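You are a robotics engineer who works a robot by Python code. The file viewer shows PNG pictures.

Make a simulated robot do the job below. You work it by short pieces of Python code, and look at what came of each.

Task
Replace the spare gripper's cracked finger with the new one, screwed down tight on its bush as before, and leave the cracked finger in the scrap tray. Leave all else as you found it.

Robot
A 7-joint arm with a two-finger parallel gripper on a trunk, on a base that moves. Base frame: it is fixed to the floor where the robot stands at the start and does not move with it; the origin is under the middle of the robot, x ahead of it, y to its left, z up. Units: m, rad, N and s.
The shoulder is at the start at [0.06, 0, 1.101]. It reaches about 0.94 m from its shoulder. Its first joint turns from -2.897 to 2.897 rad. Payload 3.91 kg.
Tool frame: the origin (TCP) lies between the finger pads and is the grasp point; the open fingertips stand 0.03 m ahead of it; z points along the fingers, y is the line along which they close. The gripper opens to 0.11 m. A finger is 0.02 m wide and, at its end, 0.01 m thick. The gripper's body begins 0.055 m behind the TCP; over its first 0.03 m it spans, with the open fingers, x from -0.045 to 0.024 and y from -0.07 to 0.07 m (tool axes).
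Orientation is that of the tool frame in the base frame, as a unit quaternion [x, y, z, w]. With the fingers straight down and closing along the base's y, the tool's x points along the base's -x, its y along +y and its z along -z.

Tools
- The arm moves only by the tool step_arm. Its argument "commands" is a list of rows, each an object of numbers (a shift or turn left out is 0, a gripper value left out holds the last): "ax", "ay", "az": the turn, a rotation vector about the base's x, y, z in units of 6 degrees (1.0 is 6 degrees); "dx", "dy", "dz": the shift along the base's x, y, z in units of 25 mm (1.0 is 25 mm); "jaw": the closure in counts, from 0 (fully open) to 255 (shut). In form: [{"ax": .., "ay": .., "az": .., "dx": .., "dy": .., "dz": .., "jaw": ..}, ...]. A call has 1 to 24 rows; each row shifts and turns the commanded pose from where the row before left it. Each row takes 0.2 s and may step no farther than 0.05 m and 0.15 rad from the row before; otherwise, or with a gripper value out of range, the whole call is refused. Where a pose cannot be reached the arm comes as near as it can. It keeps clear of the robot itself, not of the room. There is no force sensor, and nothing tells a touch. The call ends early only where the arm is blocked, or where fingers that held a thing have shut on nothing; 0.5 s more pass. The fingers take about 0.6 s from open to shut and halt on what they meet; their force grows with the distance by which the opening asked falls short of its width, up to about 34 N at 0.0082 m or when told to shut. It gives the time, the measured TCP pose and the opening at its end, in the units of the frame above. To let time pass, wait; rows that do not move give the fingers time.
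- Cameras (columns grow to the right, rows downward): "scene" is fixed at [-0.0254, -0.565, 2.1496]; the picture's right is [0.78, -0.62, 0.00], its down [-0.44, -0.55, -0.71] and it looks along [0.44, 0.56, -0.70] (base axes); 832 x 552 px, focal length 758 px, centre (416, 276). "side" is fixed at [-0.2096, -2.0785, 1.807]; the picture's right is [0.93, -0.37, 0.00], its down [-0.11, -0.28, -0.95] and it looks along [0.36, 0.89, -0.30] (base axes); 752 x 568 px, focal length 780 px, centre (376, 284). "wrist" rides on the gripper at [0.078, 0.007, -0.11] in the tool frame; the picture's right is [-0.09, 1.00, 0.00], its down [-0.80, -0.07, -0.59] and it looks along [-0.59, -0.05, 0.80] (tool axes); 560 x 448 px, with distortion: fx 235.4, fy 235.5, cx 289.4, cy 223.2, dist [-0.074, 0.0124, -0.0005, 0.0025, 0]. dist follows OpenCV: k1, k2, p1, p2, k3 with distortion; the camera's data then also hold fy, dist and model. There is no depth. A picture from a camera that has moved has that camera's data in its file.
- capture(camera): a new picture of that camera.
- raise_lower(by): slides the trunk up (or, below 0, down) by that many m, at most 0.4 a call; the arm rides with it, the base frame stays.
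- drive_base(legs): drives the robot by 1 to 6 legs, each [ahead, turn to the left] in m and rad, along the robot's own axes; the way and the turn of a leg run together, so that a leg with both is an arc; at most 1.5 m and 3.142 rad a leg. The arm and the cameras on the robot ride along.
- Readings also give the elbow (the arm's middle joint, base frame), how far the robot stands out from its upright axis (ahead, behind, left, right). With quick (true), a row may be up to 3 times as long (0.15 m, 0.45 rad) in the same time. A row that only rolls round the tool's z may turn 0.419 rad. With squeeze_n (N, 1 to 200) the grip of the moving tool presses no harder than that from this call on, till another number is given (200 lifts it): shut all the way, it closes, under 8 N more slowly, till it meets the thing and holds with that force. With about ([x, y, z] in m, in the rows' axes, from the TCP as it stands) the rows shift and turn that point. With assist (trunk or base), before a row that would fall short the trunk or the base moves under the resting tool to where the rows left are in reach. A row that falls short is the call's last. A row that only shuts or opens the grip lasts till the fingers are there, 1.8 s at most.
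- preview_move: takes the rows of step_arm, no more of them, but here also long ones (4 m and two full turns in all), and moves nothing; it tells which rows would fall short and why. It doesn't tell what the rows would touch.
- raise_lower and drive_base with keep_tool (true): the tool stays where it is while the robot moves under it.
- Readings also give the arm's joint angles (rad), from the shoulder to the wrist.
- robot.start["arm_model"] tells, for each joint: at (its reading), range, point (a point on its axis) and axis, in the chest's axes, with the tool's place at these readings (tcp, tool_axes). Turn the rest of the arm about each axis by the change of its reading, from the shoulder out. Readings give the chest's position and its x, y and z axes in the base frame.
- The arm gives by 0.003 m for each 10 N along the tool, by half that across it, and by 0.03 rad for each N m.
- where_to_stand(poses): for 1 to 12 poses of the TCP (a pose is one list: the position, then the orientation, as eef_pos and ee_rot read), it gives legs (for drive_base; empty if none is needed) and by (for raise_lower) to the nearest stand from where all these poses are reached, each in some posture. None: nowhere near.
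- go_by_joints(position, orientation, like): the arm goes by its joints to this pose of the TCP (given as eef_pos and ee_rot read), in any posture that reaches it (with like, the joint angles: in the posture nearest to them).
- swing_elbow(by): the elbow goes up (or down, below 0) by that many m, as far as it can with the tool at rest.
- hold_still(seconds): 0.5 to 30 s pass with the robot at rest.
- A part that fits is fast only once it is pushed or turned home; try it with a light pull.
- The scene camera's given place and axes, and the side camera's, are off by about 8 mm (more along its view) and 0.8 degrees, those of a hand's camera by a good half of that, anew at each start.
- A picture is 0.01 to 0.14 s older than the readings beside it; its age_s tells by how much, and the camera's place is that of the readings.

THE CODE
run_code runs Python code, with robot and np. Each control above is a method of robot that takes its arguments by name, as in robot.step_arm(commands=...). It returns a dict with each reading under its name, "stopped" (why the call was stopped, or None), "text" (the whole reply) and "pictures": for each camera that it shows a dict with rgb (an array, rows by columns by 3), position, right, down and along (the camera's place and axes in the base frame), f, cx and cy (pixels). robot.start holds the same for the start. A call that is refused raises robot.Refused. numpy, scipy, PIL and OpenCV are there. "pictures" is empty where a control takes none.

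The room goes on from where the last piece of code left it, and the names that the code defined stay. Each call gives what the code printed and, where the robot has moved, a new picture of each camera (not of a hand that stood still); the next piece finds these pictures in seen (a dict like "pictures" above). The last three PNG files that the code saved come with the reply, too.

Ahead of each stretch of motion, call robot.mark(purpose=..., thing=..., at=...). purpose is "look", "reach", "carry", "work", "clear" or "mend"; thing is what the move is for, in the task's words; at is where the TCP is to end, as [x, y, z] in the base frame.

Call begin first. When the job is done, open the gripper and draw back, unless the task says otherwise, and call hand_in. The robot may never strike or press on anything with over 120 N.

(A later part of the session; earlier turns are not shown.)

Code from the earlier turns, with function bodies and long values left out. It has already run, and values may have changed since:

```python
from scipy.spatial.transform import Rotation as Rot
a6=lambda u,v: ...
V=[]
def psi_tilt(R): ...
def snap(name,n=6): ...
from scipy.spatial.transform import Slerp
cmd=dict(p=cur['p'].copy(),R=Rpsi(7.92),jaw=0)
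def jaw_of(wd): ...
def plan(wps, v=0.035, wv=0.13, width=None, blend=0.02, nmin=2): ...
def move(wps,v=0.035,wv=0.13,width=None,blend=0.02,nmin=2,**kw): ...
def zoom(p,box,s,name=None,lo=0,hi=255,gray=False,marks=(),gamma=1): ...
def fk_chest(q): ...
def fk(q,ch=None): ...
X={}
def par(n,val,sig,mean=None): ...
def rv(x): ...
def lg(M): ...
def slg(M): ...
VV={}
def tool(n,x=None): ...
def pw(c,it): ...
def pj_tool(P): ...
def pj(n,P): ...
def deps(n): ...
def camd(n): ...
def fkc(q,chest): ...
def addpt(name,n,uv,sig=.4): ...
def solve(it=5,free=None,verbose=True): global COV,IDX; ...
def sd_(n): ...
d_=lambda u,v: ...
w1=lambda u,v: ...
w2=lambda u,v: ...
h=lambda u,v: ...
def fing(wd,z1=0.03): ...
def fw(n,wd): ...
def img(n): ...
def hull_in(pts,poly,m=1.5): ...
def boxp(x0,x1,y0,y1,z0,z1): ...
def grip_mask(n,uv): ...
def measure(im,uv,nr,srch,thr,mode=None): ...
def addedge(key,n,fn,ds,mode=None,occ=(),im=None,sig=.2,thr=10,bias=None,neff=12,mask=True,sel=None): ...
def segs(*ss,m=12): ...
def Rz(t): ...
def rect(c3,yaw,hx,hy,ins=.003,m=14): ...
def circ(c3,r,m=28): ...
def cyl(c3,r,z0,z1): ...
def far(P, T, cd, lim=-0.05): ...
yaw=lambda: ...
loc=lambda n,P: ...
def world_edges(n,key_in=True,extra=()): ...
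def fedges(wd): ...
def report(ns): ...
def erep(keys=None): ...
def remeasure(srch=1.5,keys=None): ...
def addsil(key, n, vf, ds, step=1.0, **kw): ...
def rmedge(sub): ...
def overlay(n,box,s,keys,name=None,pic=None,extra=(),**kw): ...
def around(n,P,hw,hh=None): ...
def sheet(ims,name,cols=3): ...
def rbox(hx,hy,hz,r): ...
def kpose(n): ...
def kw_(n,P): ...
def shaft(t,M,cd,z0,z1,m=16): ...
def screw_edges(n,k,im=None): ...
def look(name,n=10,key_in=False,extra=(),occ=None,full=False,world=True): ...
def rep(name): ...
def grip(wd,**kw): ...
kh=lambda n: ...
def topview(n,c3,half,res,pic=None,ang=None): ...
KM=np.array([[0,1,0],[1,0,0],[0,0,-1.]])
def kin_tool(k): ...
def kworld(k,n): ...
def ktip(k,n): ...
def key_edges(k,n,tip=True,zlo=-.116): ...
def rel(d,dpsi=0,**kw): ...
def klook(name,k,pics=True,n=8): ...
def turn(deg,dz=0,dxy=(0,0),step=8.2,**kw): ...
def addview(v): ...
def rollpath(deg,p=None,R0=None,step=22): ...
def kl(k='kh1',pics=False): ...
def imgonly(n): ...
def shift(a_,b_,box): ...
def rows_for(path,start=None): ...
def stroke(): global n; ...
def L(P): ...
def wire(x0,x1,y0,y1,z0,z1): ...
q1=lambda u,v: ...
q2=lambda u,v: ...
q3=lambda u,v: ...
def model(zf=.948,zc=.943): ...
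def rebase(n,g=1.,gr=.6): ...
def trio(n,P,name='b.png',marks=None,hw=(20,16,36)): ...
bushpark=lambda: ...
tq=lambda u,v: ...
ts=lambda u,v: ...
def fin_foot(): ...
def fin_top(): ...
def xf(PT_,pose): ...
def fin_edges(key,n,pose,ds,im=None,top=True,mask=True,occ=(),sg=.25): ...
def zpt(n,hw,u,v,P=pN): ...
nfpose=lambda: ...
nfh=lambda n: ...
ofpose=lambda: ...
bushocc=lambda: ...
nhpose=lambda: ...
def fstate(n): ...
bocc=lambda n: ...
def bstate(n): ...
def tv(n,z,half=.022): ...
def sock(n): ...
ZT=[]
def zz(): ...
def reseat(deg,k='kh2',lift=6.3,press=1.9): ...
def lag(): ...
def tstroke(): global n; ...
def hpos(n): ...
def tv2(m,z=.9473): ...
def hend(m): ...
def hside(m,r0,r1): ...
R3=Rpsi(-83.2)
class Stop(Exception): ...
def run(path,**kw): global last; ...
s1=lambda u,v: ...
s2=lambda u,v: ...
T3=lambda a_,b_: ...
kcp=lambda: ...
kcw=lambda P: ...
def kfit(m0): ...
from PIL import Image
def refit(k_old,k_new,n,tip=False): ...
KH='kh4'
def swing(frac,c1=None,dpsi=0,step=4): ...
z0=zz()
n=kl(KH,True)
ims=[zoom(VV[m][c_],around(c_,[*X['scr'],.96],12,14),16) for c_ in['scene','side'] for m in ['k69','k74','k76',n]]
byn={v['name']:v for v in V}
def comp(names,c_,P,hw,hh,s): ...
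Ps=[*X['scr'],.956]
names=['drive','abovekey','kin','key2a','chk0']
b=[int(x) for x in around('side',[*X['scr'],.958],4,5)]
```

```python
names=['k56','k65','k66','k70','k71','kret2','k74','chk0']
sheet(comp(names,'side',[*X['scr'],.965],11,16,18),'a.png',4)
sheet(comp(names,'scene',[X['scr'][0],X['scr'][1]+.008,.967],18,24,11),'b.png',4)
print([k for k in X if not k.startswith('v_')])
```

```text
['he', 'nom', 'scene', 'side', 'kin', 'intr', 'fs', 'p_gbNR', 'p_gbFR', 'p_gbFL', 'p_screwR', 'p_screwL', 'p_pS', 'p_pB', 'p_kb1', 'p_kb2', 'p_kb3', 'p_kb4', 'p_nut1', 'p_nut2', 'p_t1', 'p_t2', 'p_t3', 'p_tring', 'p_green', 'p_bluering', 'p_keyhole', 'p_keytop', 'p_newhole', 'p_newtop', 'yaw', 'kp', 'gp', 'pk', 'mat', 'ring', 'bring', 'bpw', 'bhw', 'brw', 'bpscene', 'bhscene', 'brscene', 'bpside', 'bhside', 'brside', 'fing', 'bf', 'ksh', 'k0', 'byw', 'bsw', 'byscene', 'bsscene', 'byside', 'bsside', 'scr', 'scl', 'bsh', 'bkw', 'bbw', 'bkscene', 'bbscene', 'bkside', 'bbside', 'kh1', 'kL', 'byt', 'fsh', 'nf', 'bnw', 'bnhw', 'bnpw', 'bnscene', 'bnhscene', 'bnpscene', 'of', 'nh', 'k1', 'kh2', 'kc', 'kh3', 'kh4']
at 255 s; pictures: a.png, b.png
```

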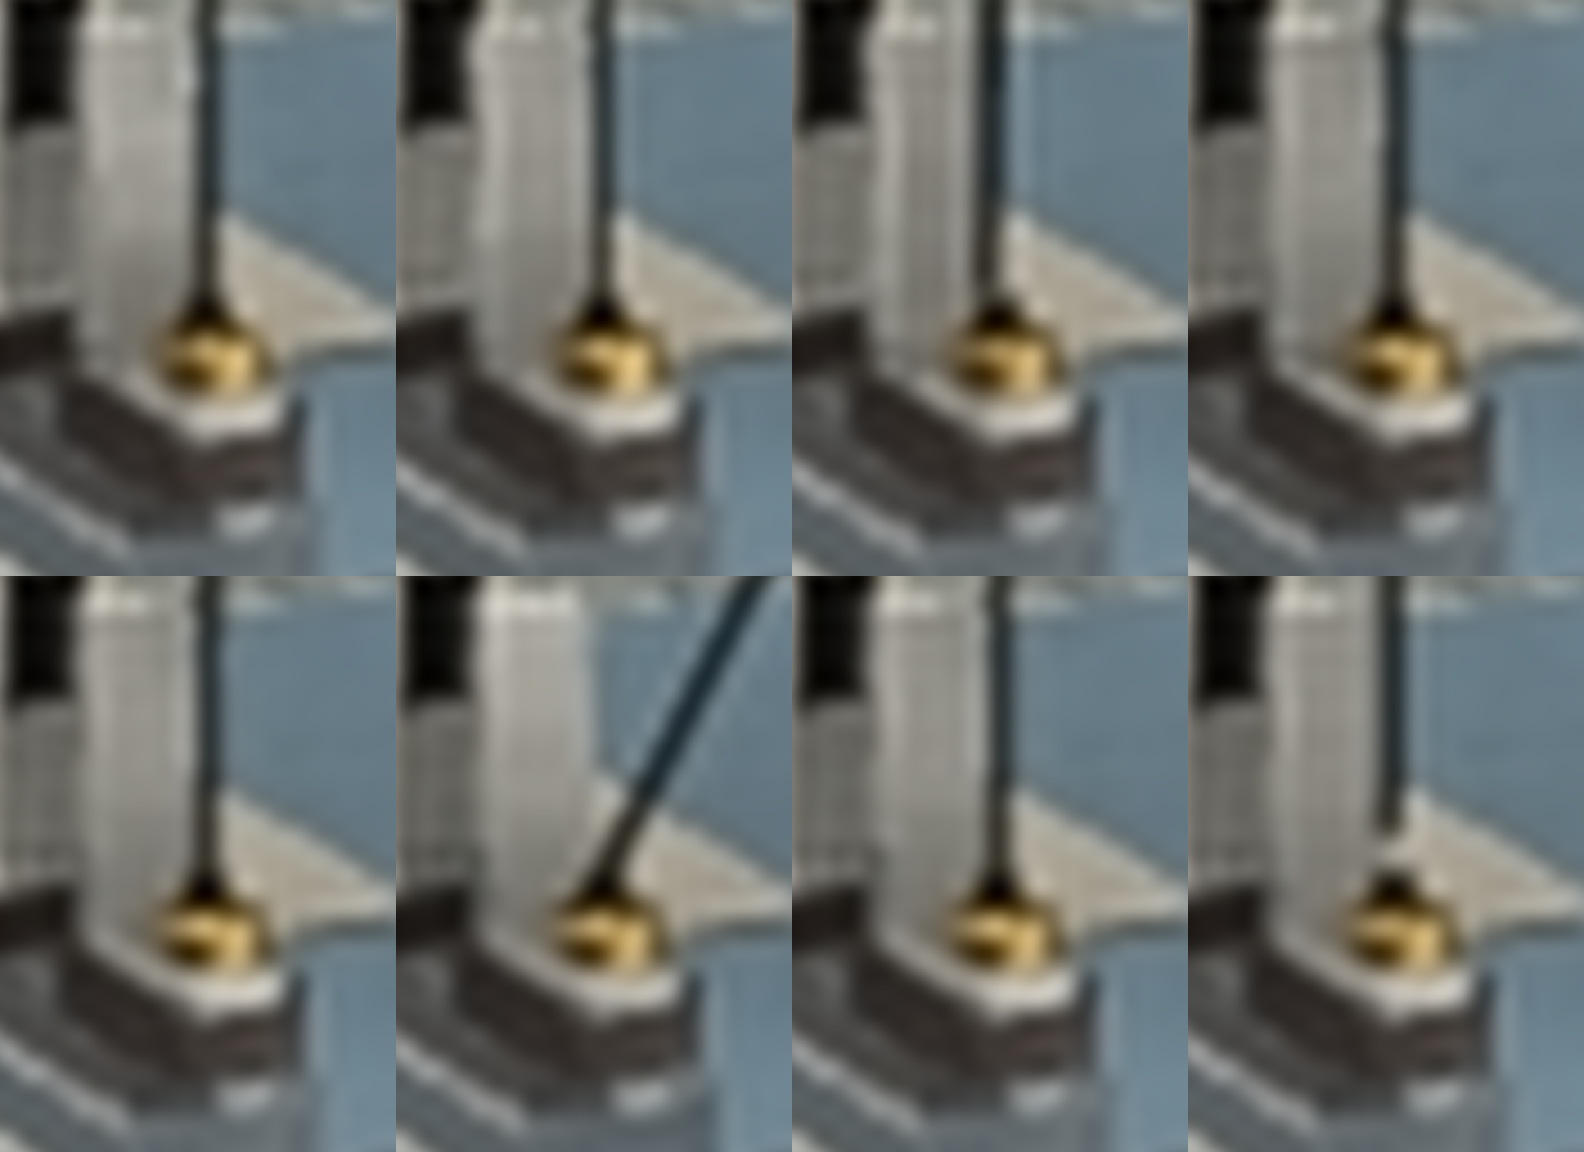

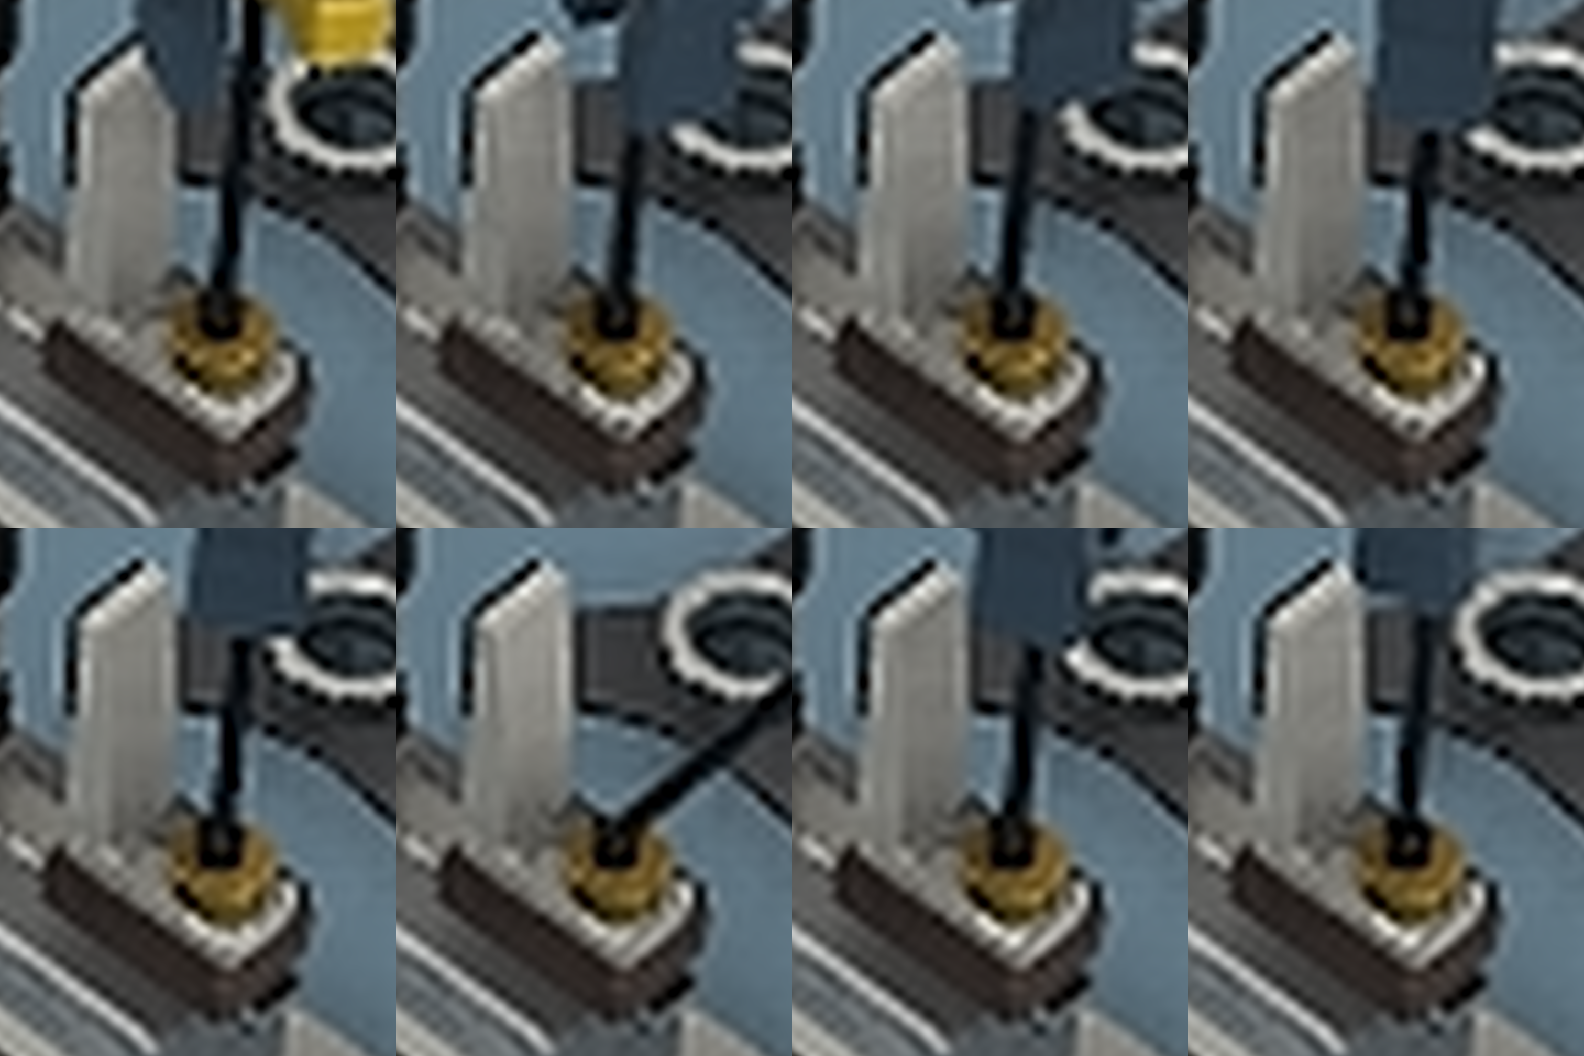

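```python
TIP=refit('kh4','kh5',n,tip=True); KH='kh5'; print(TIP)
# tool orientation with the key upright and its handle as at the start
Rk=Rot.from_matrix(R3.as_matrix()@KM@kin_tool(KH)[1].T); print(psi_tilt(Rk))
hole=np.r_[X['kp'][:2],0.899]; print(hole, X['k0'], X['k1'])
for m in ['kret','kin','key2b','key2c']:
    print(m,tool(m)[0].round(4),psi_tilt(Rot.from_matrix(tool(m)[1])),((tool(m)[0]-VV[m]['cmd']['p'])*1e3).round(2))
```

```text
kh5 [  0.31   0.07 -16.57  -2.72  13.2   -1.67] [0.21 0.15 0.54 1.64 3.27 5.15]
{'kh5h_k77@tool': (53, 0.02, 0.19), 'kh5s_k77@tool': (21, -0.25, 0.34), 'kh5s_k77@scene': (37, 0.14, 0.38), 'kh5t_k77@scene': (3, 0.66, 0.13), 'kh5s_k77@side': (48, -0.1, 0.15), 'kh5t_k77@side': (3, -0.05, 0.0)}
tip [0.722  0.1078 0.9698]
[0.0019 0.0004 0.1054]
(np.float64(-83.29441959101058), array([-0.0657, -0.7694]))
[ 0.8408 -0.1254  0.899 ] [ 0.8375 -0.125   0.9786 -0.0028 -0.0266  0.1185] [ 0.8374 -0.1242  0.9786 -0.005  -0.0277  0.1204]
kret [ 0.8423 -0.127   1.0129] (np.float64(97.18750141125165), array([0.2114, 0.2686])) [ 0.56 -1.2   0.91]
kin [ 0.8415 -0.1257  0.963 ] (np.float64(96.75890802602126), array([-0.1592, -0.1456])) [0.11 0.18 0.17]
key2b [ 0.8406 -0.1249  0.9609] (np.float64(96.7372475069201), array([ 0.0124, -0.1302])) [-0.03 -0.34 -0.9 ]
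key2c [ 0.8405 -0.1243  0.9616] (np.float64(96.63733315037665), array([-0.0043, -0.0968])) [-0.1   0.25 -0.17]
at 255 s; pictures: none, as the robot has not moved
```

```python
at_tip=lambda P,R=Rk:np.array(P)-R.apply(TIP)
pe=at_tip([*hole[:2],.8572])
robot.mark(purpose='carry',thing='hex key',at=[float(x) for x in pe])
Rm=Slerp([0,1],Rot.concatenate([cmd['R'],Rk]))
p1=cmd['p']+[.006,-.016,.008]
move([(p1,Rm(.08),.02),(at_tip([hole[0]-.03,hole[1]+.06,.962]),Rm(.8)),(at_tip([*hole[:2],.932]),Rk,.03),(at_tip([*hole[:2],.906]),Rk,.012)],v=.04)
n='kret3'; v=look(n,occ=[kh(n),lambda:cyl(hole[:2],.003,.9,1.0)])
TIP=refit('kh5','kh6',n,tip=True); KH='kh6'; print('tip-hole',((ktip(KH,n)-hole)*1e3).round(2))
trio(n,hole)
```

```text
t 257.3 p [ 0.8403 -0.1256  1.0126] psi -83.11 z-lean [ 0.22 -0.96] w 0.016 q [-0.175  0.67  -0.857  1.761  0.585  0.977  0.681] stop None
   err mm [-0.42  0.32  1.19] rot deg [-0.19 -0.28  0.19]
kret3 true [ 0.8408 -0.1259  1.0119] psi -83.11 lean [ 0.23 -0.94] true-cmd [0.09 0.02 0.45] [-0.17 -0.29  0.19] true-fk [-0.03 -0.4  -0.87] [-0.03  0.06  0.11]
kh6 [  0.31   0.08 -16.37  -2.83  13.45  -1.51] [0.21 0.15 0.53 1.67 2.99 5.15]
{'kh6h_kret3@tool': (53, 0.02, 0.27), 'kh6s_kret3@tool': (17, 0.15, 0.26), 'kh6s_kret3@scene': (36, -0.06, 0.27), 'kh6t_kret3@scene': (3, -0.27, 0.22), 'kh6s_kret3@side': (48, -0.02, 0.07), 'kh6t_kret3@side': (3, -0.1, 0.02)}
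tip [ 0.8414 -0.1256  0.9061]
tip-hole [ 0.63 -0.26  7.06]
at 257 s; pictures: scene, wrist, side, b.png
```

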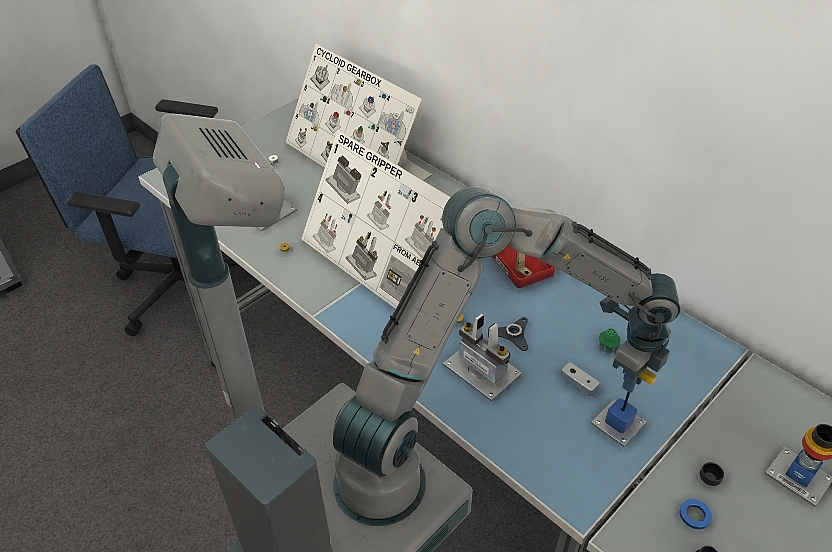

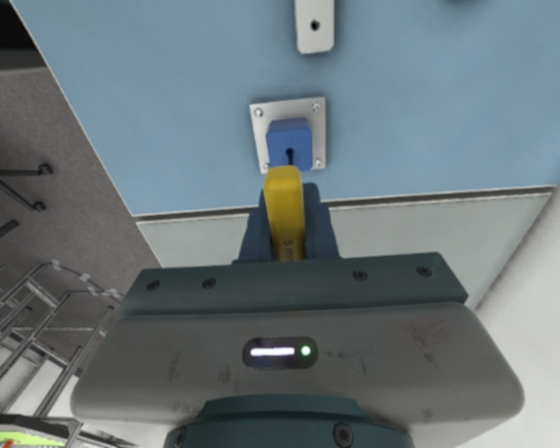

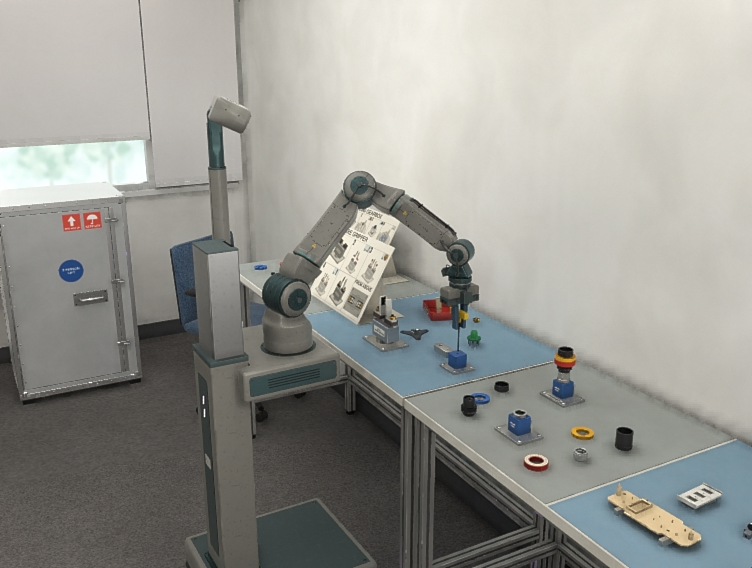

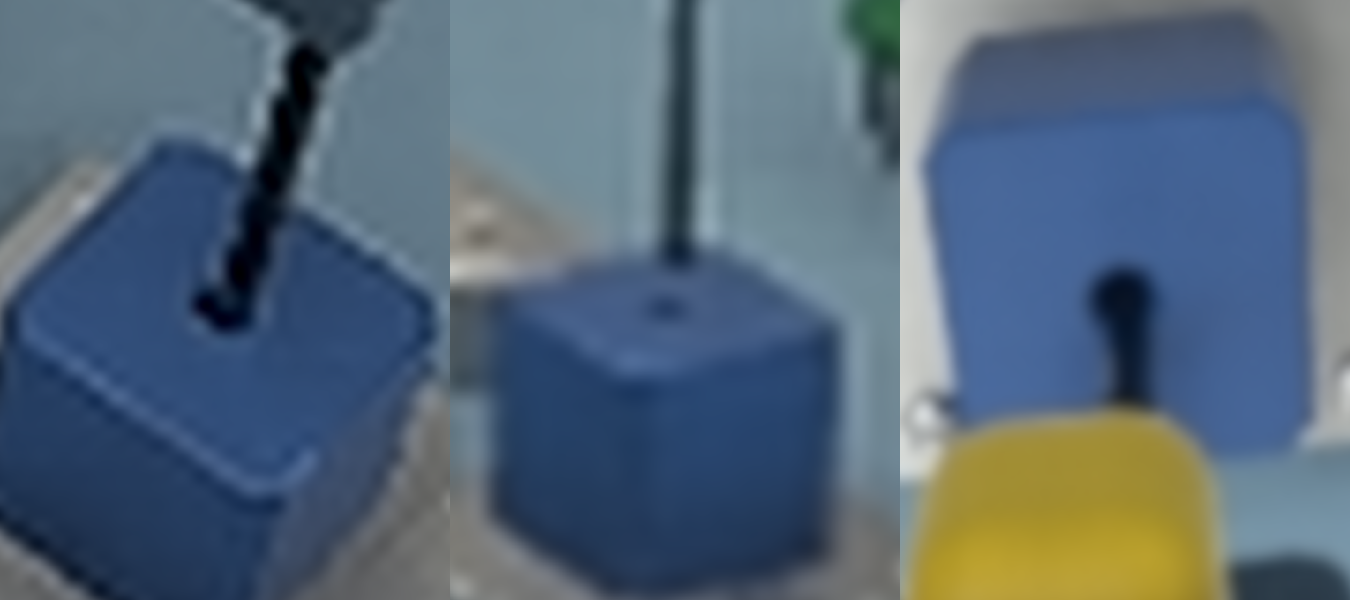

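```python
e=(hole-ktip(KH,n))[:2]
p0=cmd['p']+np.r_[1.1*e,-.004]
move([(p0,cmd['R']),(p0+[0,0,-.008],cmd['R'])],v=.004)
n='kret4'; v=look(n,n=6,occ=[kh(n),lambda:cyl(hole[:2],.003,.9,1.0)]); d=(ktip(KH,n)-hole)*1e3; print('tip-hole',d.round(2),hpos(n))
if d[2]<-3.5 and np.linalg.norm(d[:2])<1.6:
    move([(np.r_[cmd['p'][:2]-.6e-3*d[:2],cmd['p'][2]+.8572-ktip(KH,n)[2]],cmd['R'])],v=.009)
    n='kret5'; v=look(n,n=6,occ=[kh(n),lambda:cyl(hole[:2],.003,.9,1.0)]); print('tip',ktip(KH,n).round(4),hpos(n))
trio(n,hole)
```

```text
t 258.6 p [ 0.8393 -0.125   0.9991] psi -83.19 z-lean [ 0.06 -0.97] w 0.016 q [-0.168  0.684 -0.841  1.775  0.599  0.953  0.674] stop None
   err mm [-0.73  0.62 -0.31] rot deg [-0.2  -0.12  0.11]
kret4 true [ 0.8398 -0.1246  0.9998] psi -83.25 lean [ 0.08 -0.88] true-cmd [-0.23  1.07  0.37] [-0.12 -0.15  0.05] true-fk [-0.03 -0.78 -0.53] [-0.07  0.06  0.07]
tip-hole [-0.62  1.18 -4.83] -0.36
t 260.3 p [ 0.8393 -0.1246  0.9612] psi -83.11 z-lean [ 0.13 -0.89] w 0.016 q [-0.131  0.735 -0.789  1.799  0.648  0.88   0.635] stop None
   err mm [-1.1   1.74 -1.24] rot deg [-0.12 -0.2   0.19]
kret5 true [ 0.8399 -0.1255  0.9622] psi -83.22 lean [ 0.19 -0.82] true-cmd [-0.46  0.81 -0.29] [-0.05 -0.26  0.08] true-fk [ 0.46 -0.58 -1.01] [-0.05 -0.01  0.02]
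tip [ 0.8405 -0.125   0.8565] -0.4
at 260 s; pictures: scene, wrist, side, b.png
```

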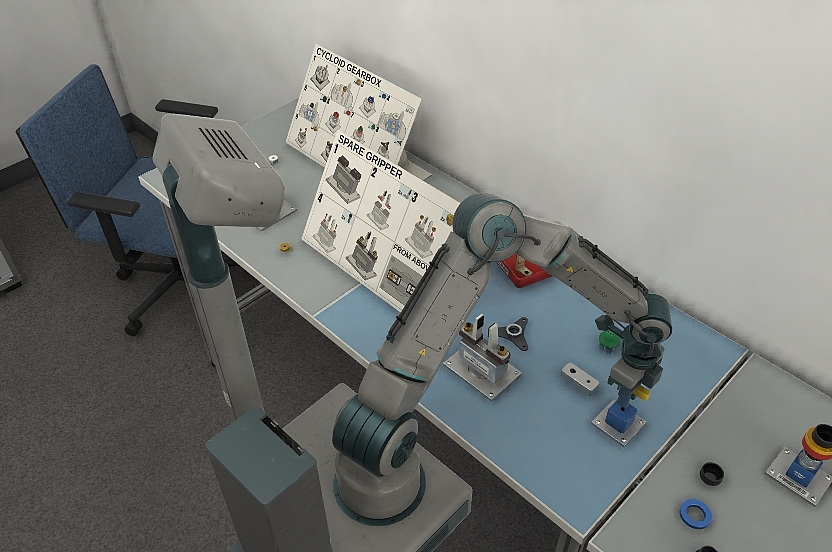

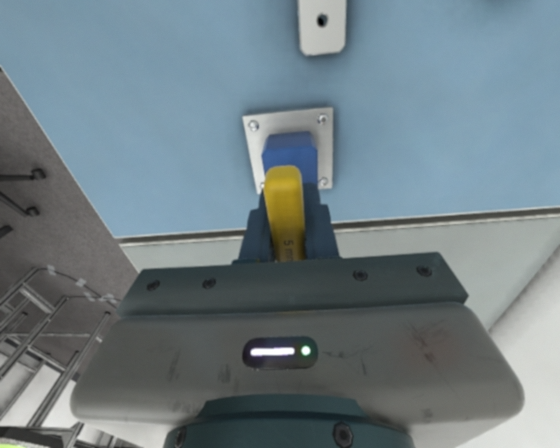

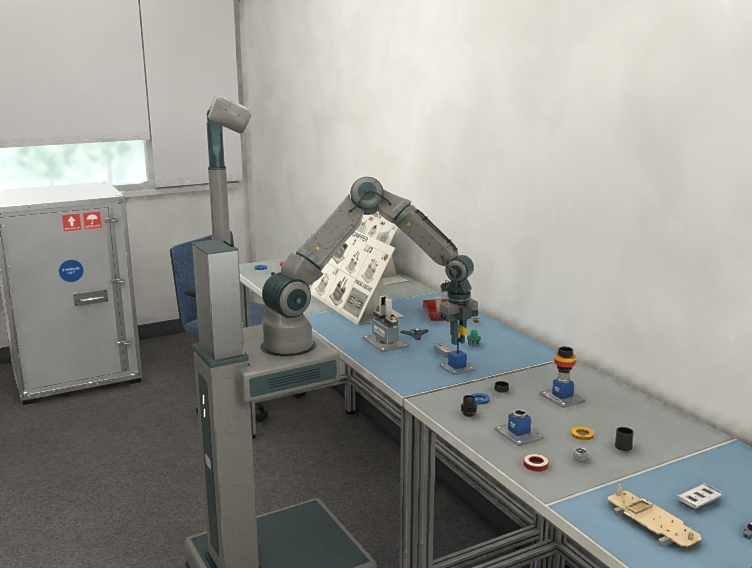

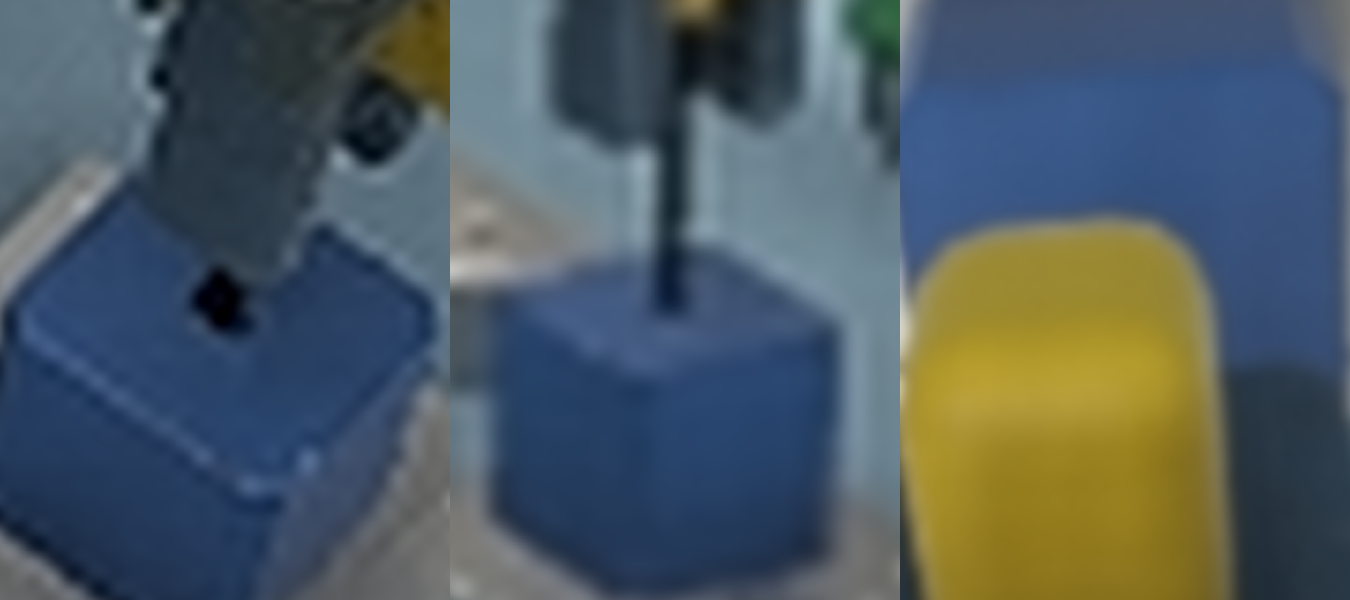

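```python
pu=np.r_[cmd['p'][:2],1.036]
robot.mark(purpose='clear',thing='hex key',at=[float(x) for x in pu])
run([(cmd['p'],cmd['R'],jaw_of(.038))]+plan([(pu,R3)],v=.025))
pf=np.ravel(loc('gp',[0,-.020,.995])); print(pf)
Image.fromarray(np.hstack([zoom(dict(f32=last['pictures'][c_]['rgb'].astype(np.float32)),around(c_,[*hole[:2],.98],45,50),6) for c_ in['scene','side']])).save('a.png') if last['pictures'] else None
```

```text
t 262.0 p [ 0.8415 -0.1249  1.0369] psi -83.19 z-lean [ 0.01 -0.16] w 0.038 q [-0.185  0.639 -0.883  1.733  0.562  1.04   0.696] stop None
   err mm [1.1  1.44 0.9 ] rot deg [-0.16 -0.01  0.01]
[0.7193 0.1324 0.995 ]
at 262 s; pictures: scene, wrist, side
```

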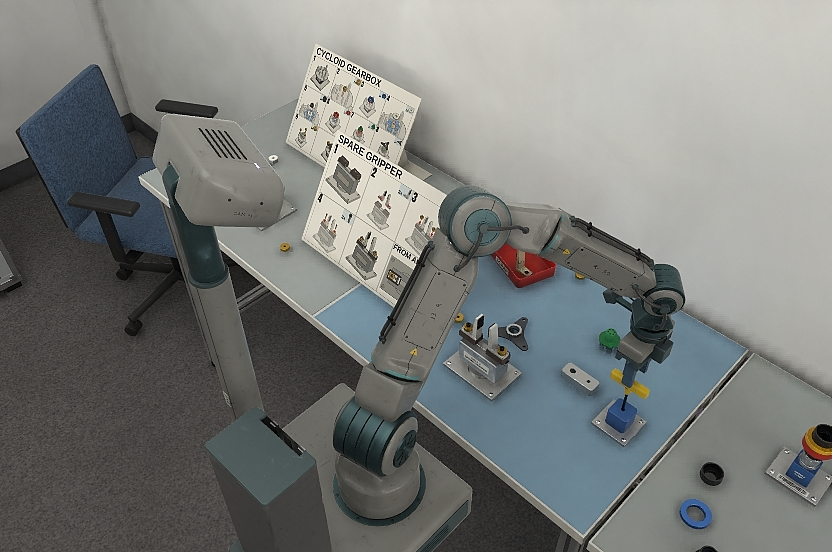

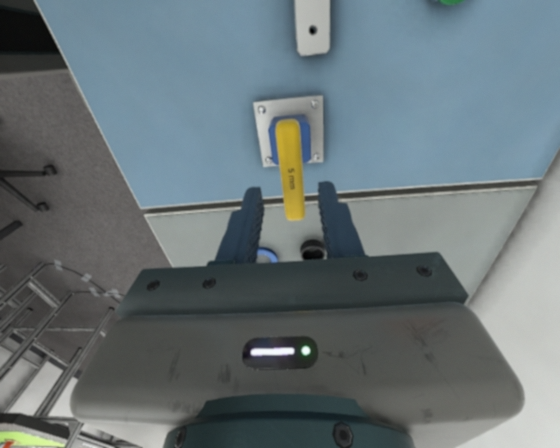

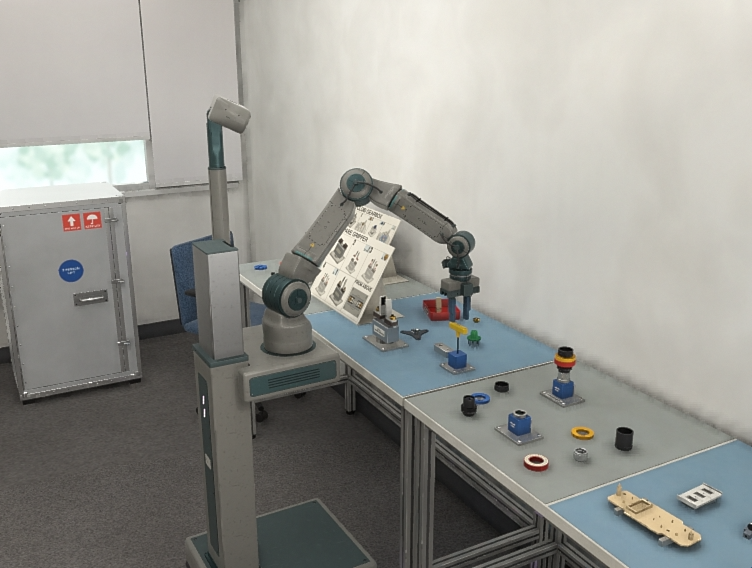

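```python
vb=snap('chk1',24); byn['chk1']=vb
robot.mark(purpose='reach',thing='new finger',at=[float(x) for x in pf])
move([(np.ravel(loc('gp',[0,-.060,1.042])),R3),(np.ravel(loc('gp',[0,-.026,1.028])),R3,.025),(pf,R3,.015)],v=.042,width=.042)
n='fc0'; v=look(n,n=8); print('tool-target',((tool(n)[0]-pf)*1e3).round(2))
trio(n,[*pf[:2],.975],hw=(36,28,70))
```

```text
t 264.5 p [0.7184 0.1336 0.9941] psi -83.19 z-lean [ 0.01 -0.16] w 0.0422 q [-0.937  0.415 -0.93   2.22   0.503  0.728  1.251] stop None
   err mm [-0.9   1.16 -0.9 ] rot deg [-0.16 -0.01  0.01]
fc0 true [0.7181 0.1322 0.9946] psi -83.07 lean [ 0.01 -0.14] true-cmd [-1.17 -0.27 -0.43] [-0.14 -0.01  0.13] true-fk [-0.79  1.16  0.33] [-0.03  0.06  0.12]
tool-target [-1.17 -0.27 -0.43]
at 264 s; pictures: scene, wrist, side, b.png
```

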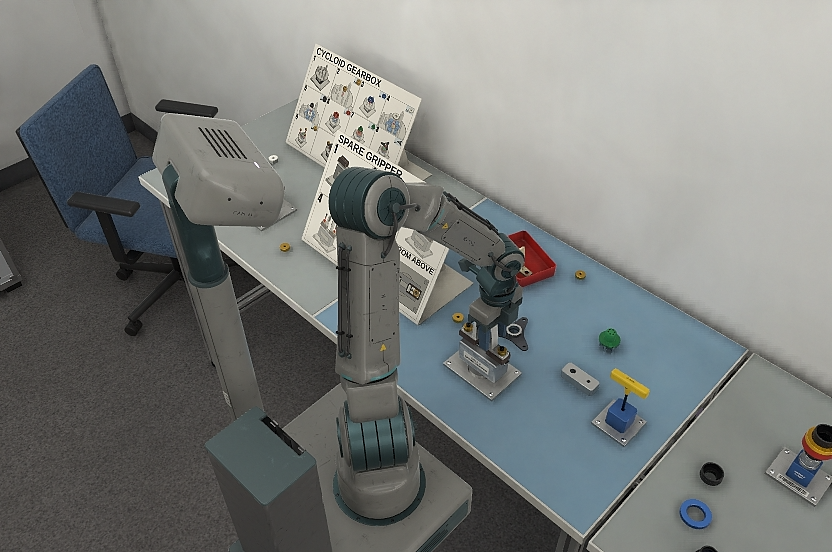

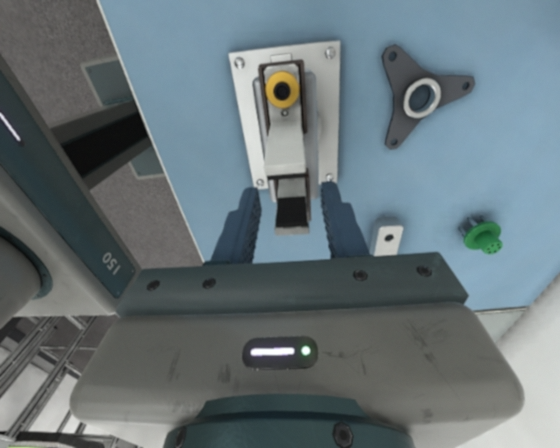

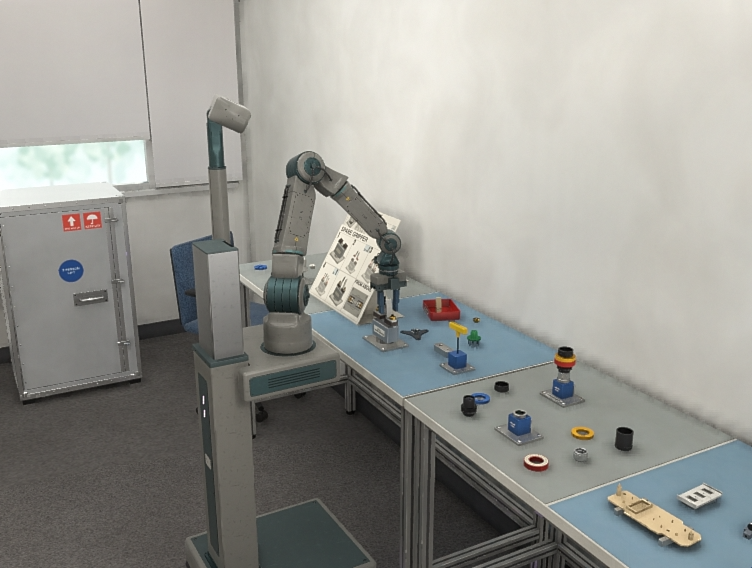

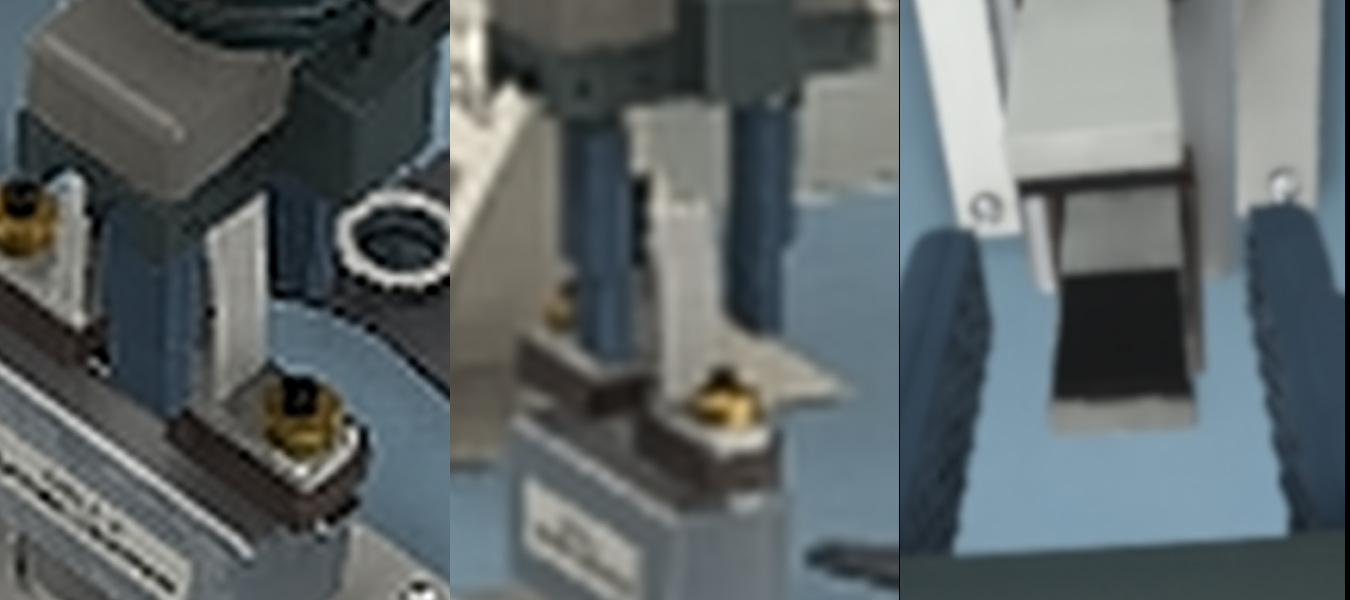

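```python
robot.mark(purpose='work',thing='new finger',at=[float(x) for x in pf])
run([(cmd['p']+[.0006,0,0],cmd['R'],jaw_of(.028)),(cmd['p']+[.0006,0,0],cmd['R'],jaw_of(0))],squeeze_n=18)
n='fc1'; v=look(n,n=12); z0=zz()
rel([0,0,3.2],v=.0016)
n='fc2'; v=look(n,n=12); print('rose',zz()-z0)
byn.update({m:VV[m] for m in['fc0','fc1','fc2']})
names=['drive','chk1','fc1','fc2']
sheet(comp(names,'side',Ps,11,11,20)+comp(names,'scene',Ps,15,15,440/30),'a.png',4)
```

```text
t 265.8 p [0.7194 0.1329 0.9945] psi -83.19 z-lean [-0.08 -0.09] w 0.019 q [-0.932  0.419 -0.927  2.217  0.506  0.73   1.25 ] stop None
   err mm [-0.5   0.46 -0.5 ] rot deg [-0.09  0.08  0.01]
fc1 true [0.7195 0.1327 0.9943] psi -83.06 lean [-0.05 -0.08] true-cmd [-0.38  0.23 -0.71] [-0.08  0.05  0.14] true-fk [0.03 1.93 0.75] [0.03 0.02 0.28]
t 266.5 p [0.7195 0.1329 0.9945] psi -83.19 z-lean [-0.08 -0.09] w 0.019 q [-0.934  0.417 -0.927  2.217  0.504  0.73   1.25 ] stop None
   err mm [-0.4   0.46 -3.7 ] rot deg [-0.09  0.08  0.01]
fc2 true [0.7195 0.1327 0.9943] psi -83.03 lean [-0.05 -0.06] true-cmd [-0.37  0.22 -3.9 ] [-0.06  0.05  0.17] true-fk [-0.3   1.17  0.42] [0.02 0.06 0.11]
rose -0.0019269829706445307
at 267 s; pictures: scene, wrist, side, a.png
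```

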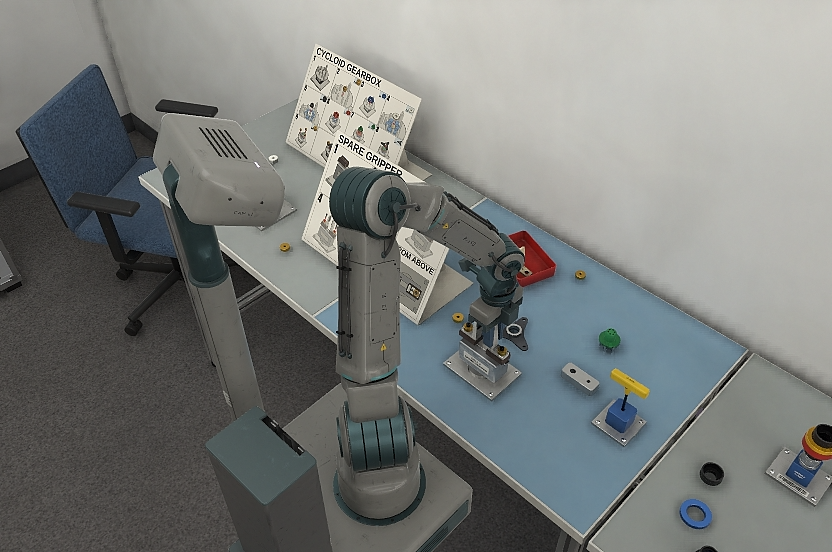

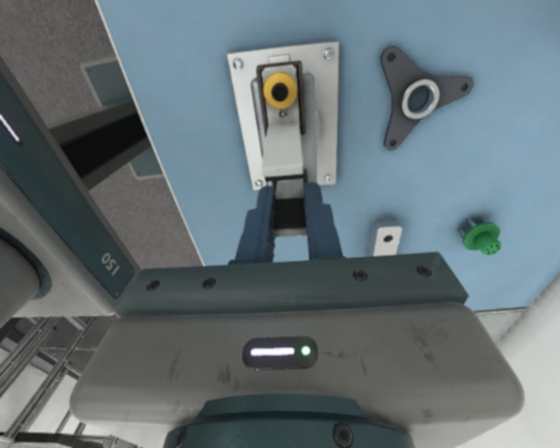

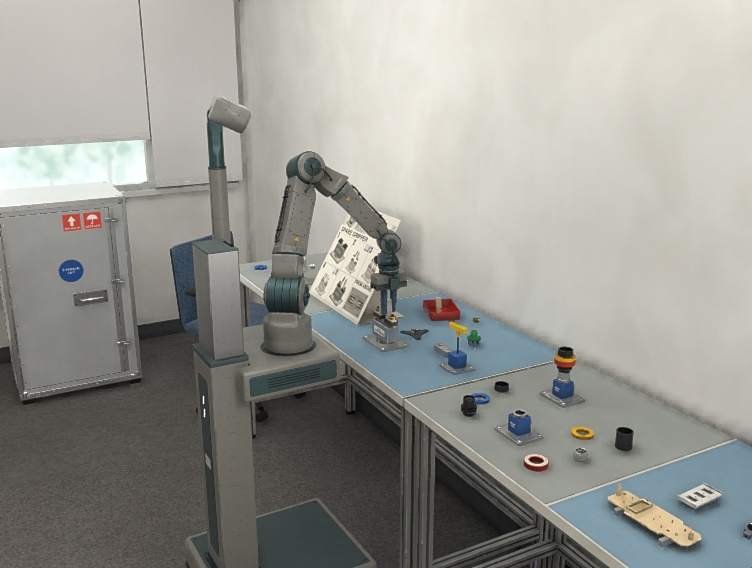

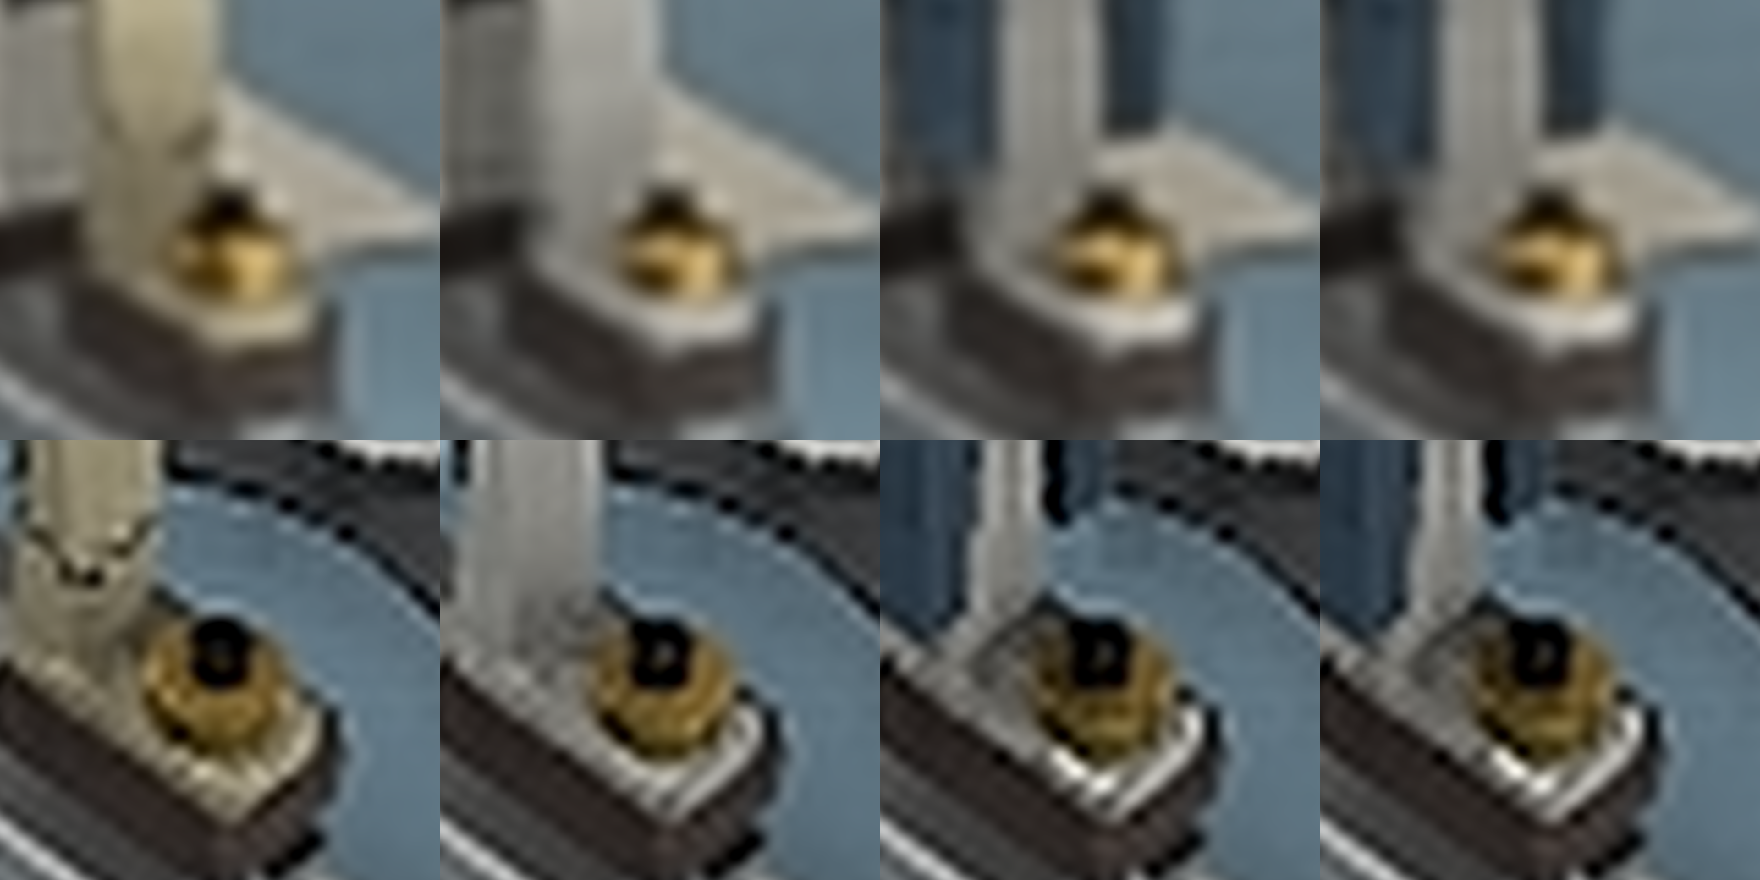

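```python
pend=np.array([.70,.09,1.16])
robot.mark(purpose='clear',thing='new finger',at=[float(x) for x in pend])
p0=cmd['p']+[0,0,-.0032]; cmd_sv=dict(cmd)
pre=[(p0,cmd['R'],None),(p0,cmd['R'],None),(p0,cmd['R'],jaw_of(.045))]
cmd['p']=p0; cmd['jaw']=jaw_of(.045)
pth=plan([(np.r_[p0[:2],1.07],R3,.025),(pend,R3)],v=.035,width=.07); cmd.update(cmd_sv)
run(pre+pth)
ve=snap('end',16); byn['end']=ve
sheet([zoom(byn[m]['scene'],(400,200,720,470),2.8) for m in['drive','end']],'a.png')
sheet([zoom(byn[m]['side'],(300,200,640,480),2.6) for m in['drive','end']],'b.png')
d=np.abs(byn['drive']['scene']['f32']-ve['scene']['f32']).max(2); d2=np.abs(byn['drive']['side']['f32']-ve['side']['f32']).max(2)
sheet([np.repeat(np.clip(x*4,0,255).astype(np.uint8)[...,None],3,2) for x in (d,d2)],'c.png')
```

```text
t 269.1 p [0.6994 0.0877 1.1604] psi -83.19 z-lean [0.16 0.01] w 0.0703 q [-1.288 -0.131 -1.168  2.059 -0.134  1.134  1.772] stop None
   err mm [-0.6 -2.3  0.4] rot deg [ 0.01 -0.16  0.01]
at 269 s; pictures: scene, wrist, side, a.png, b.png, c.png
```

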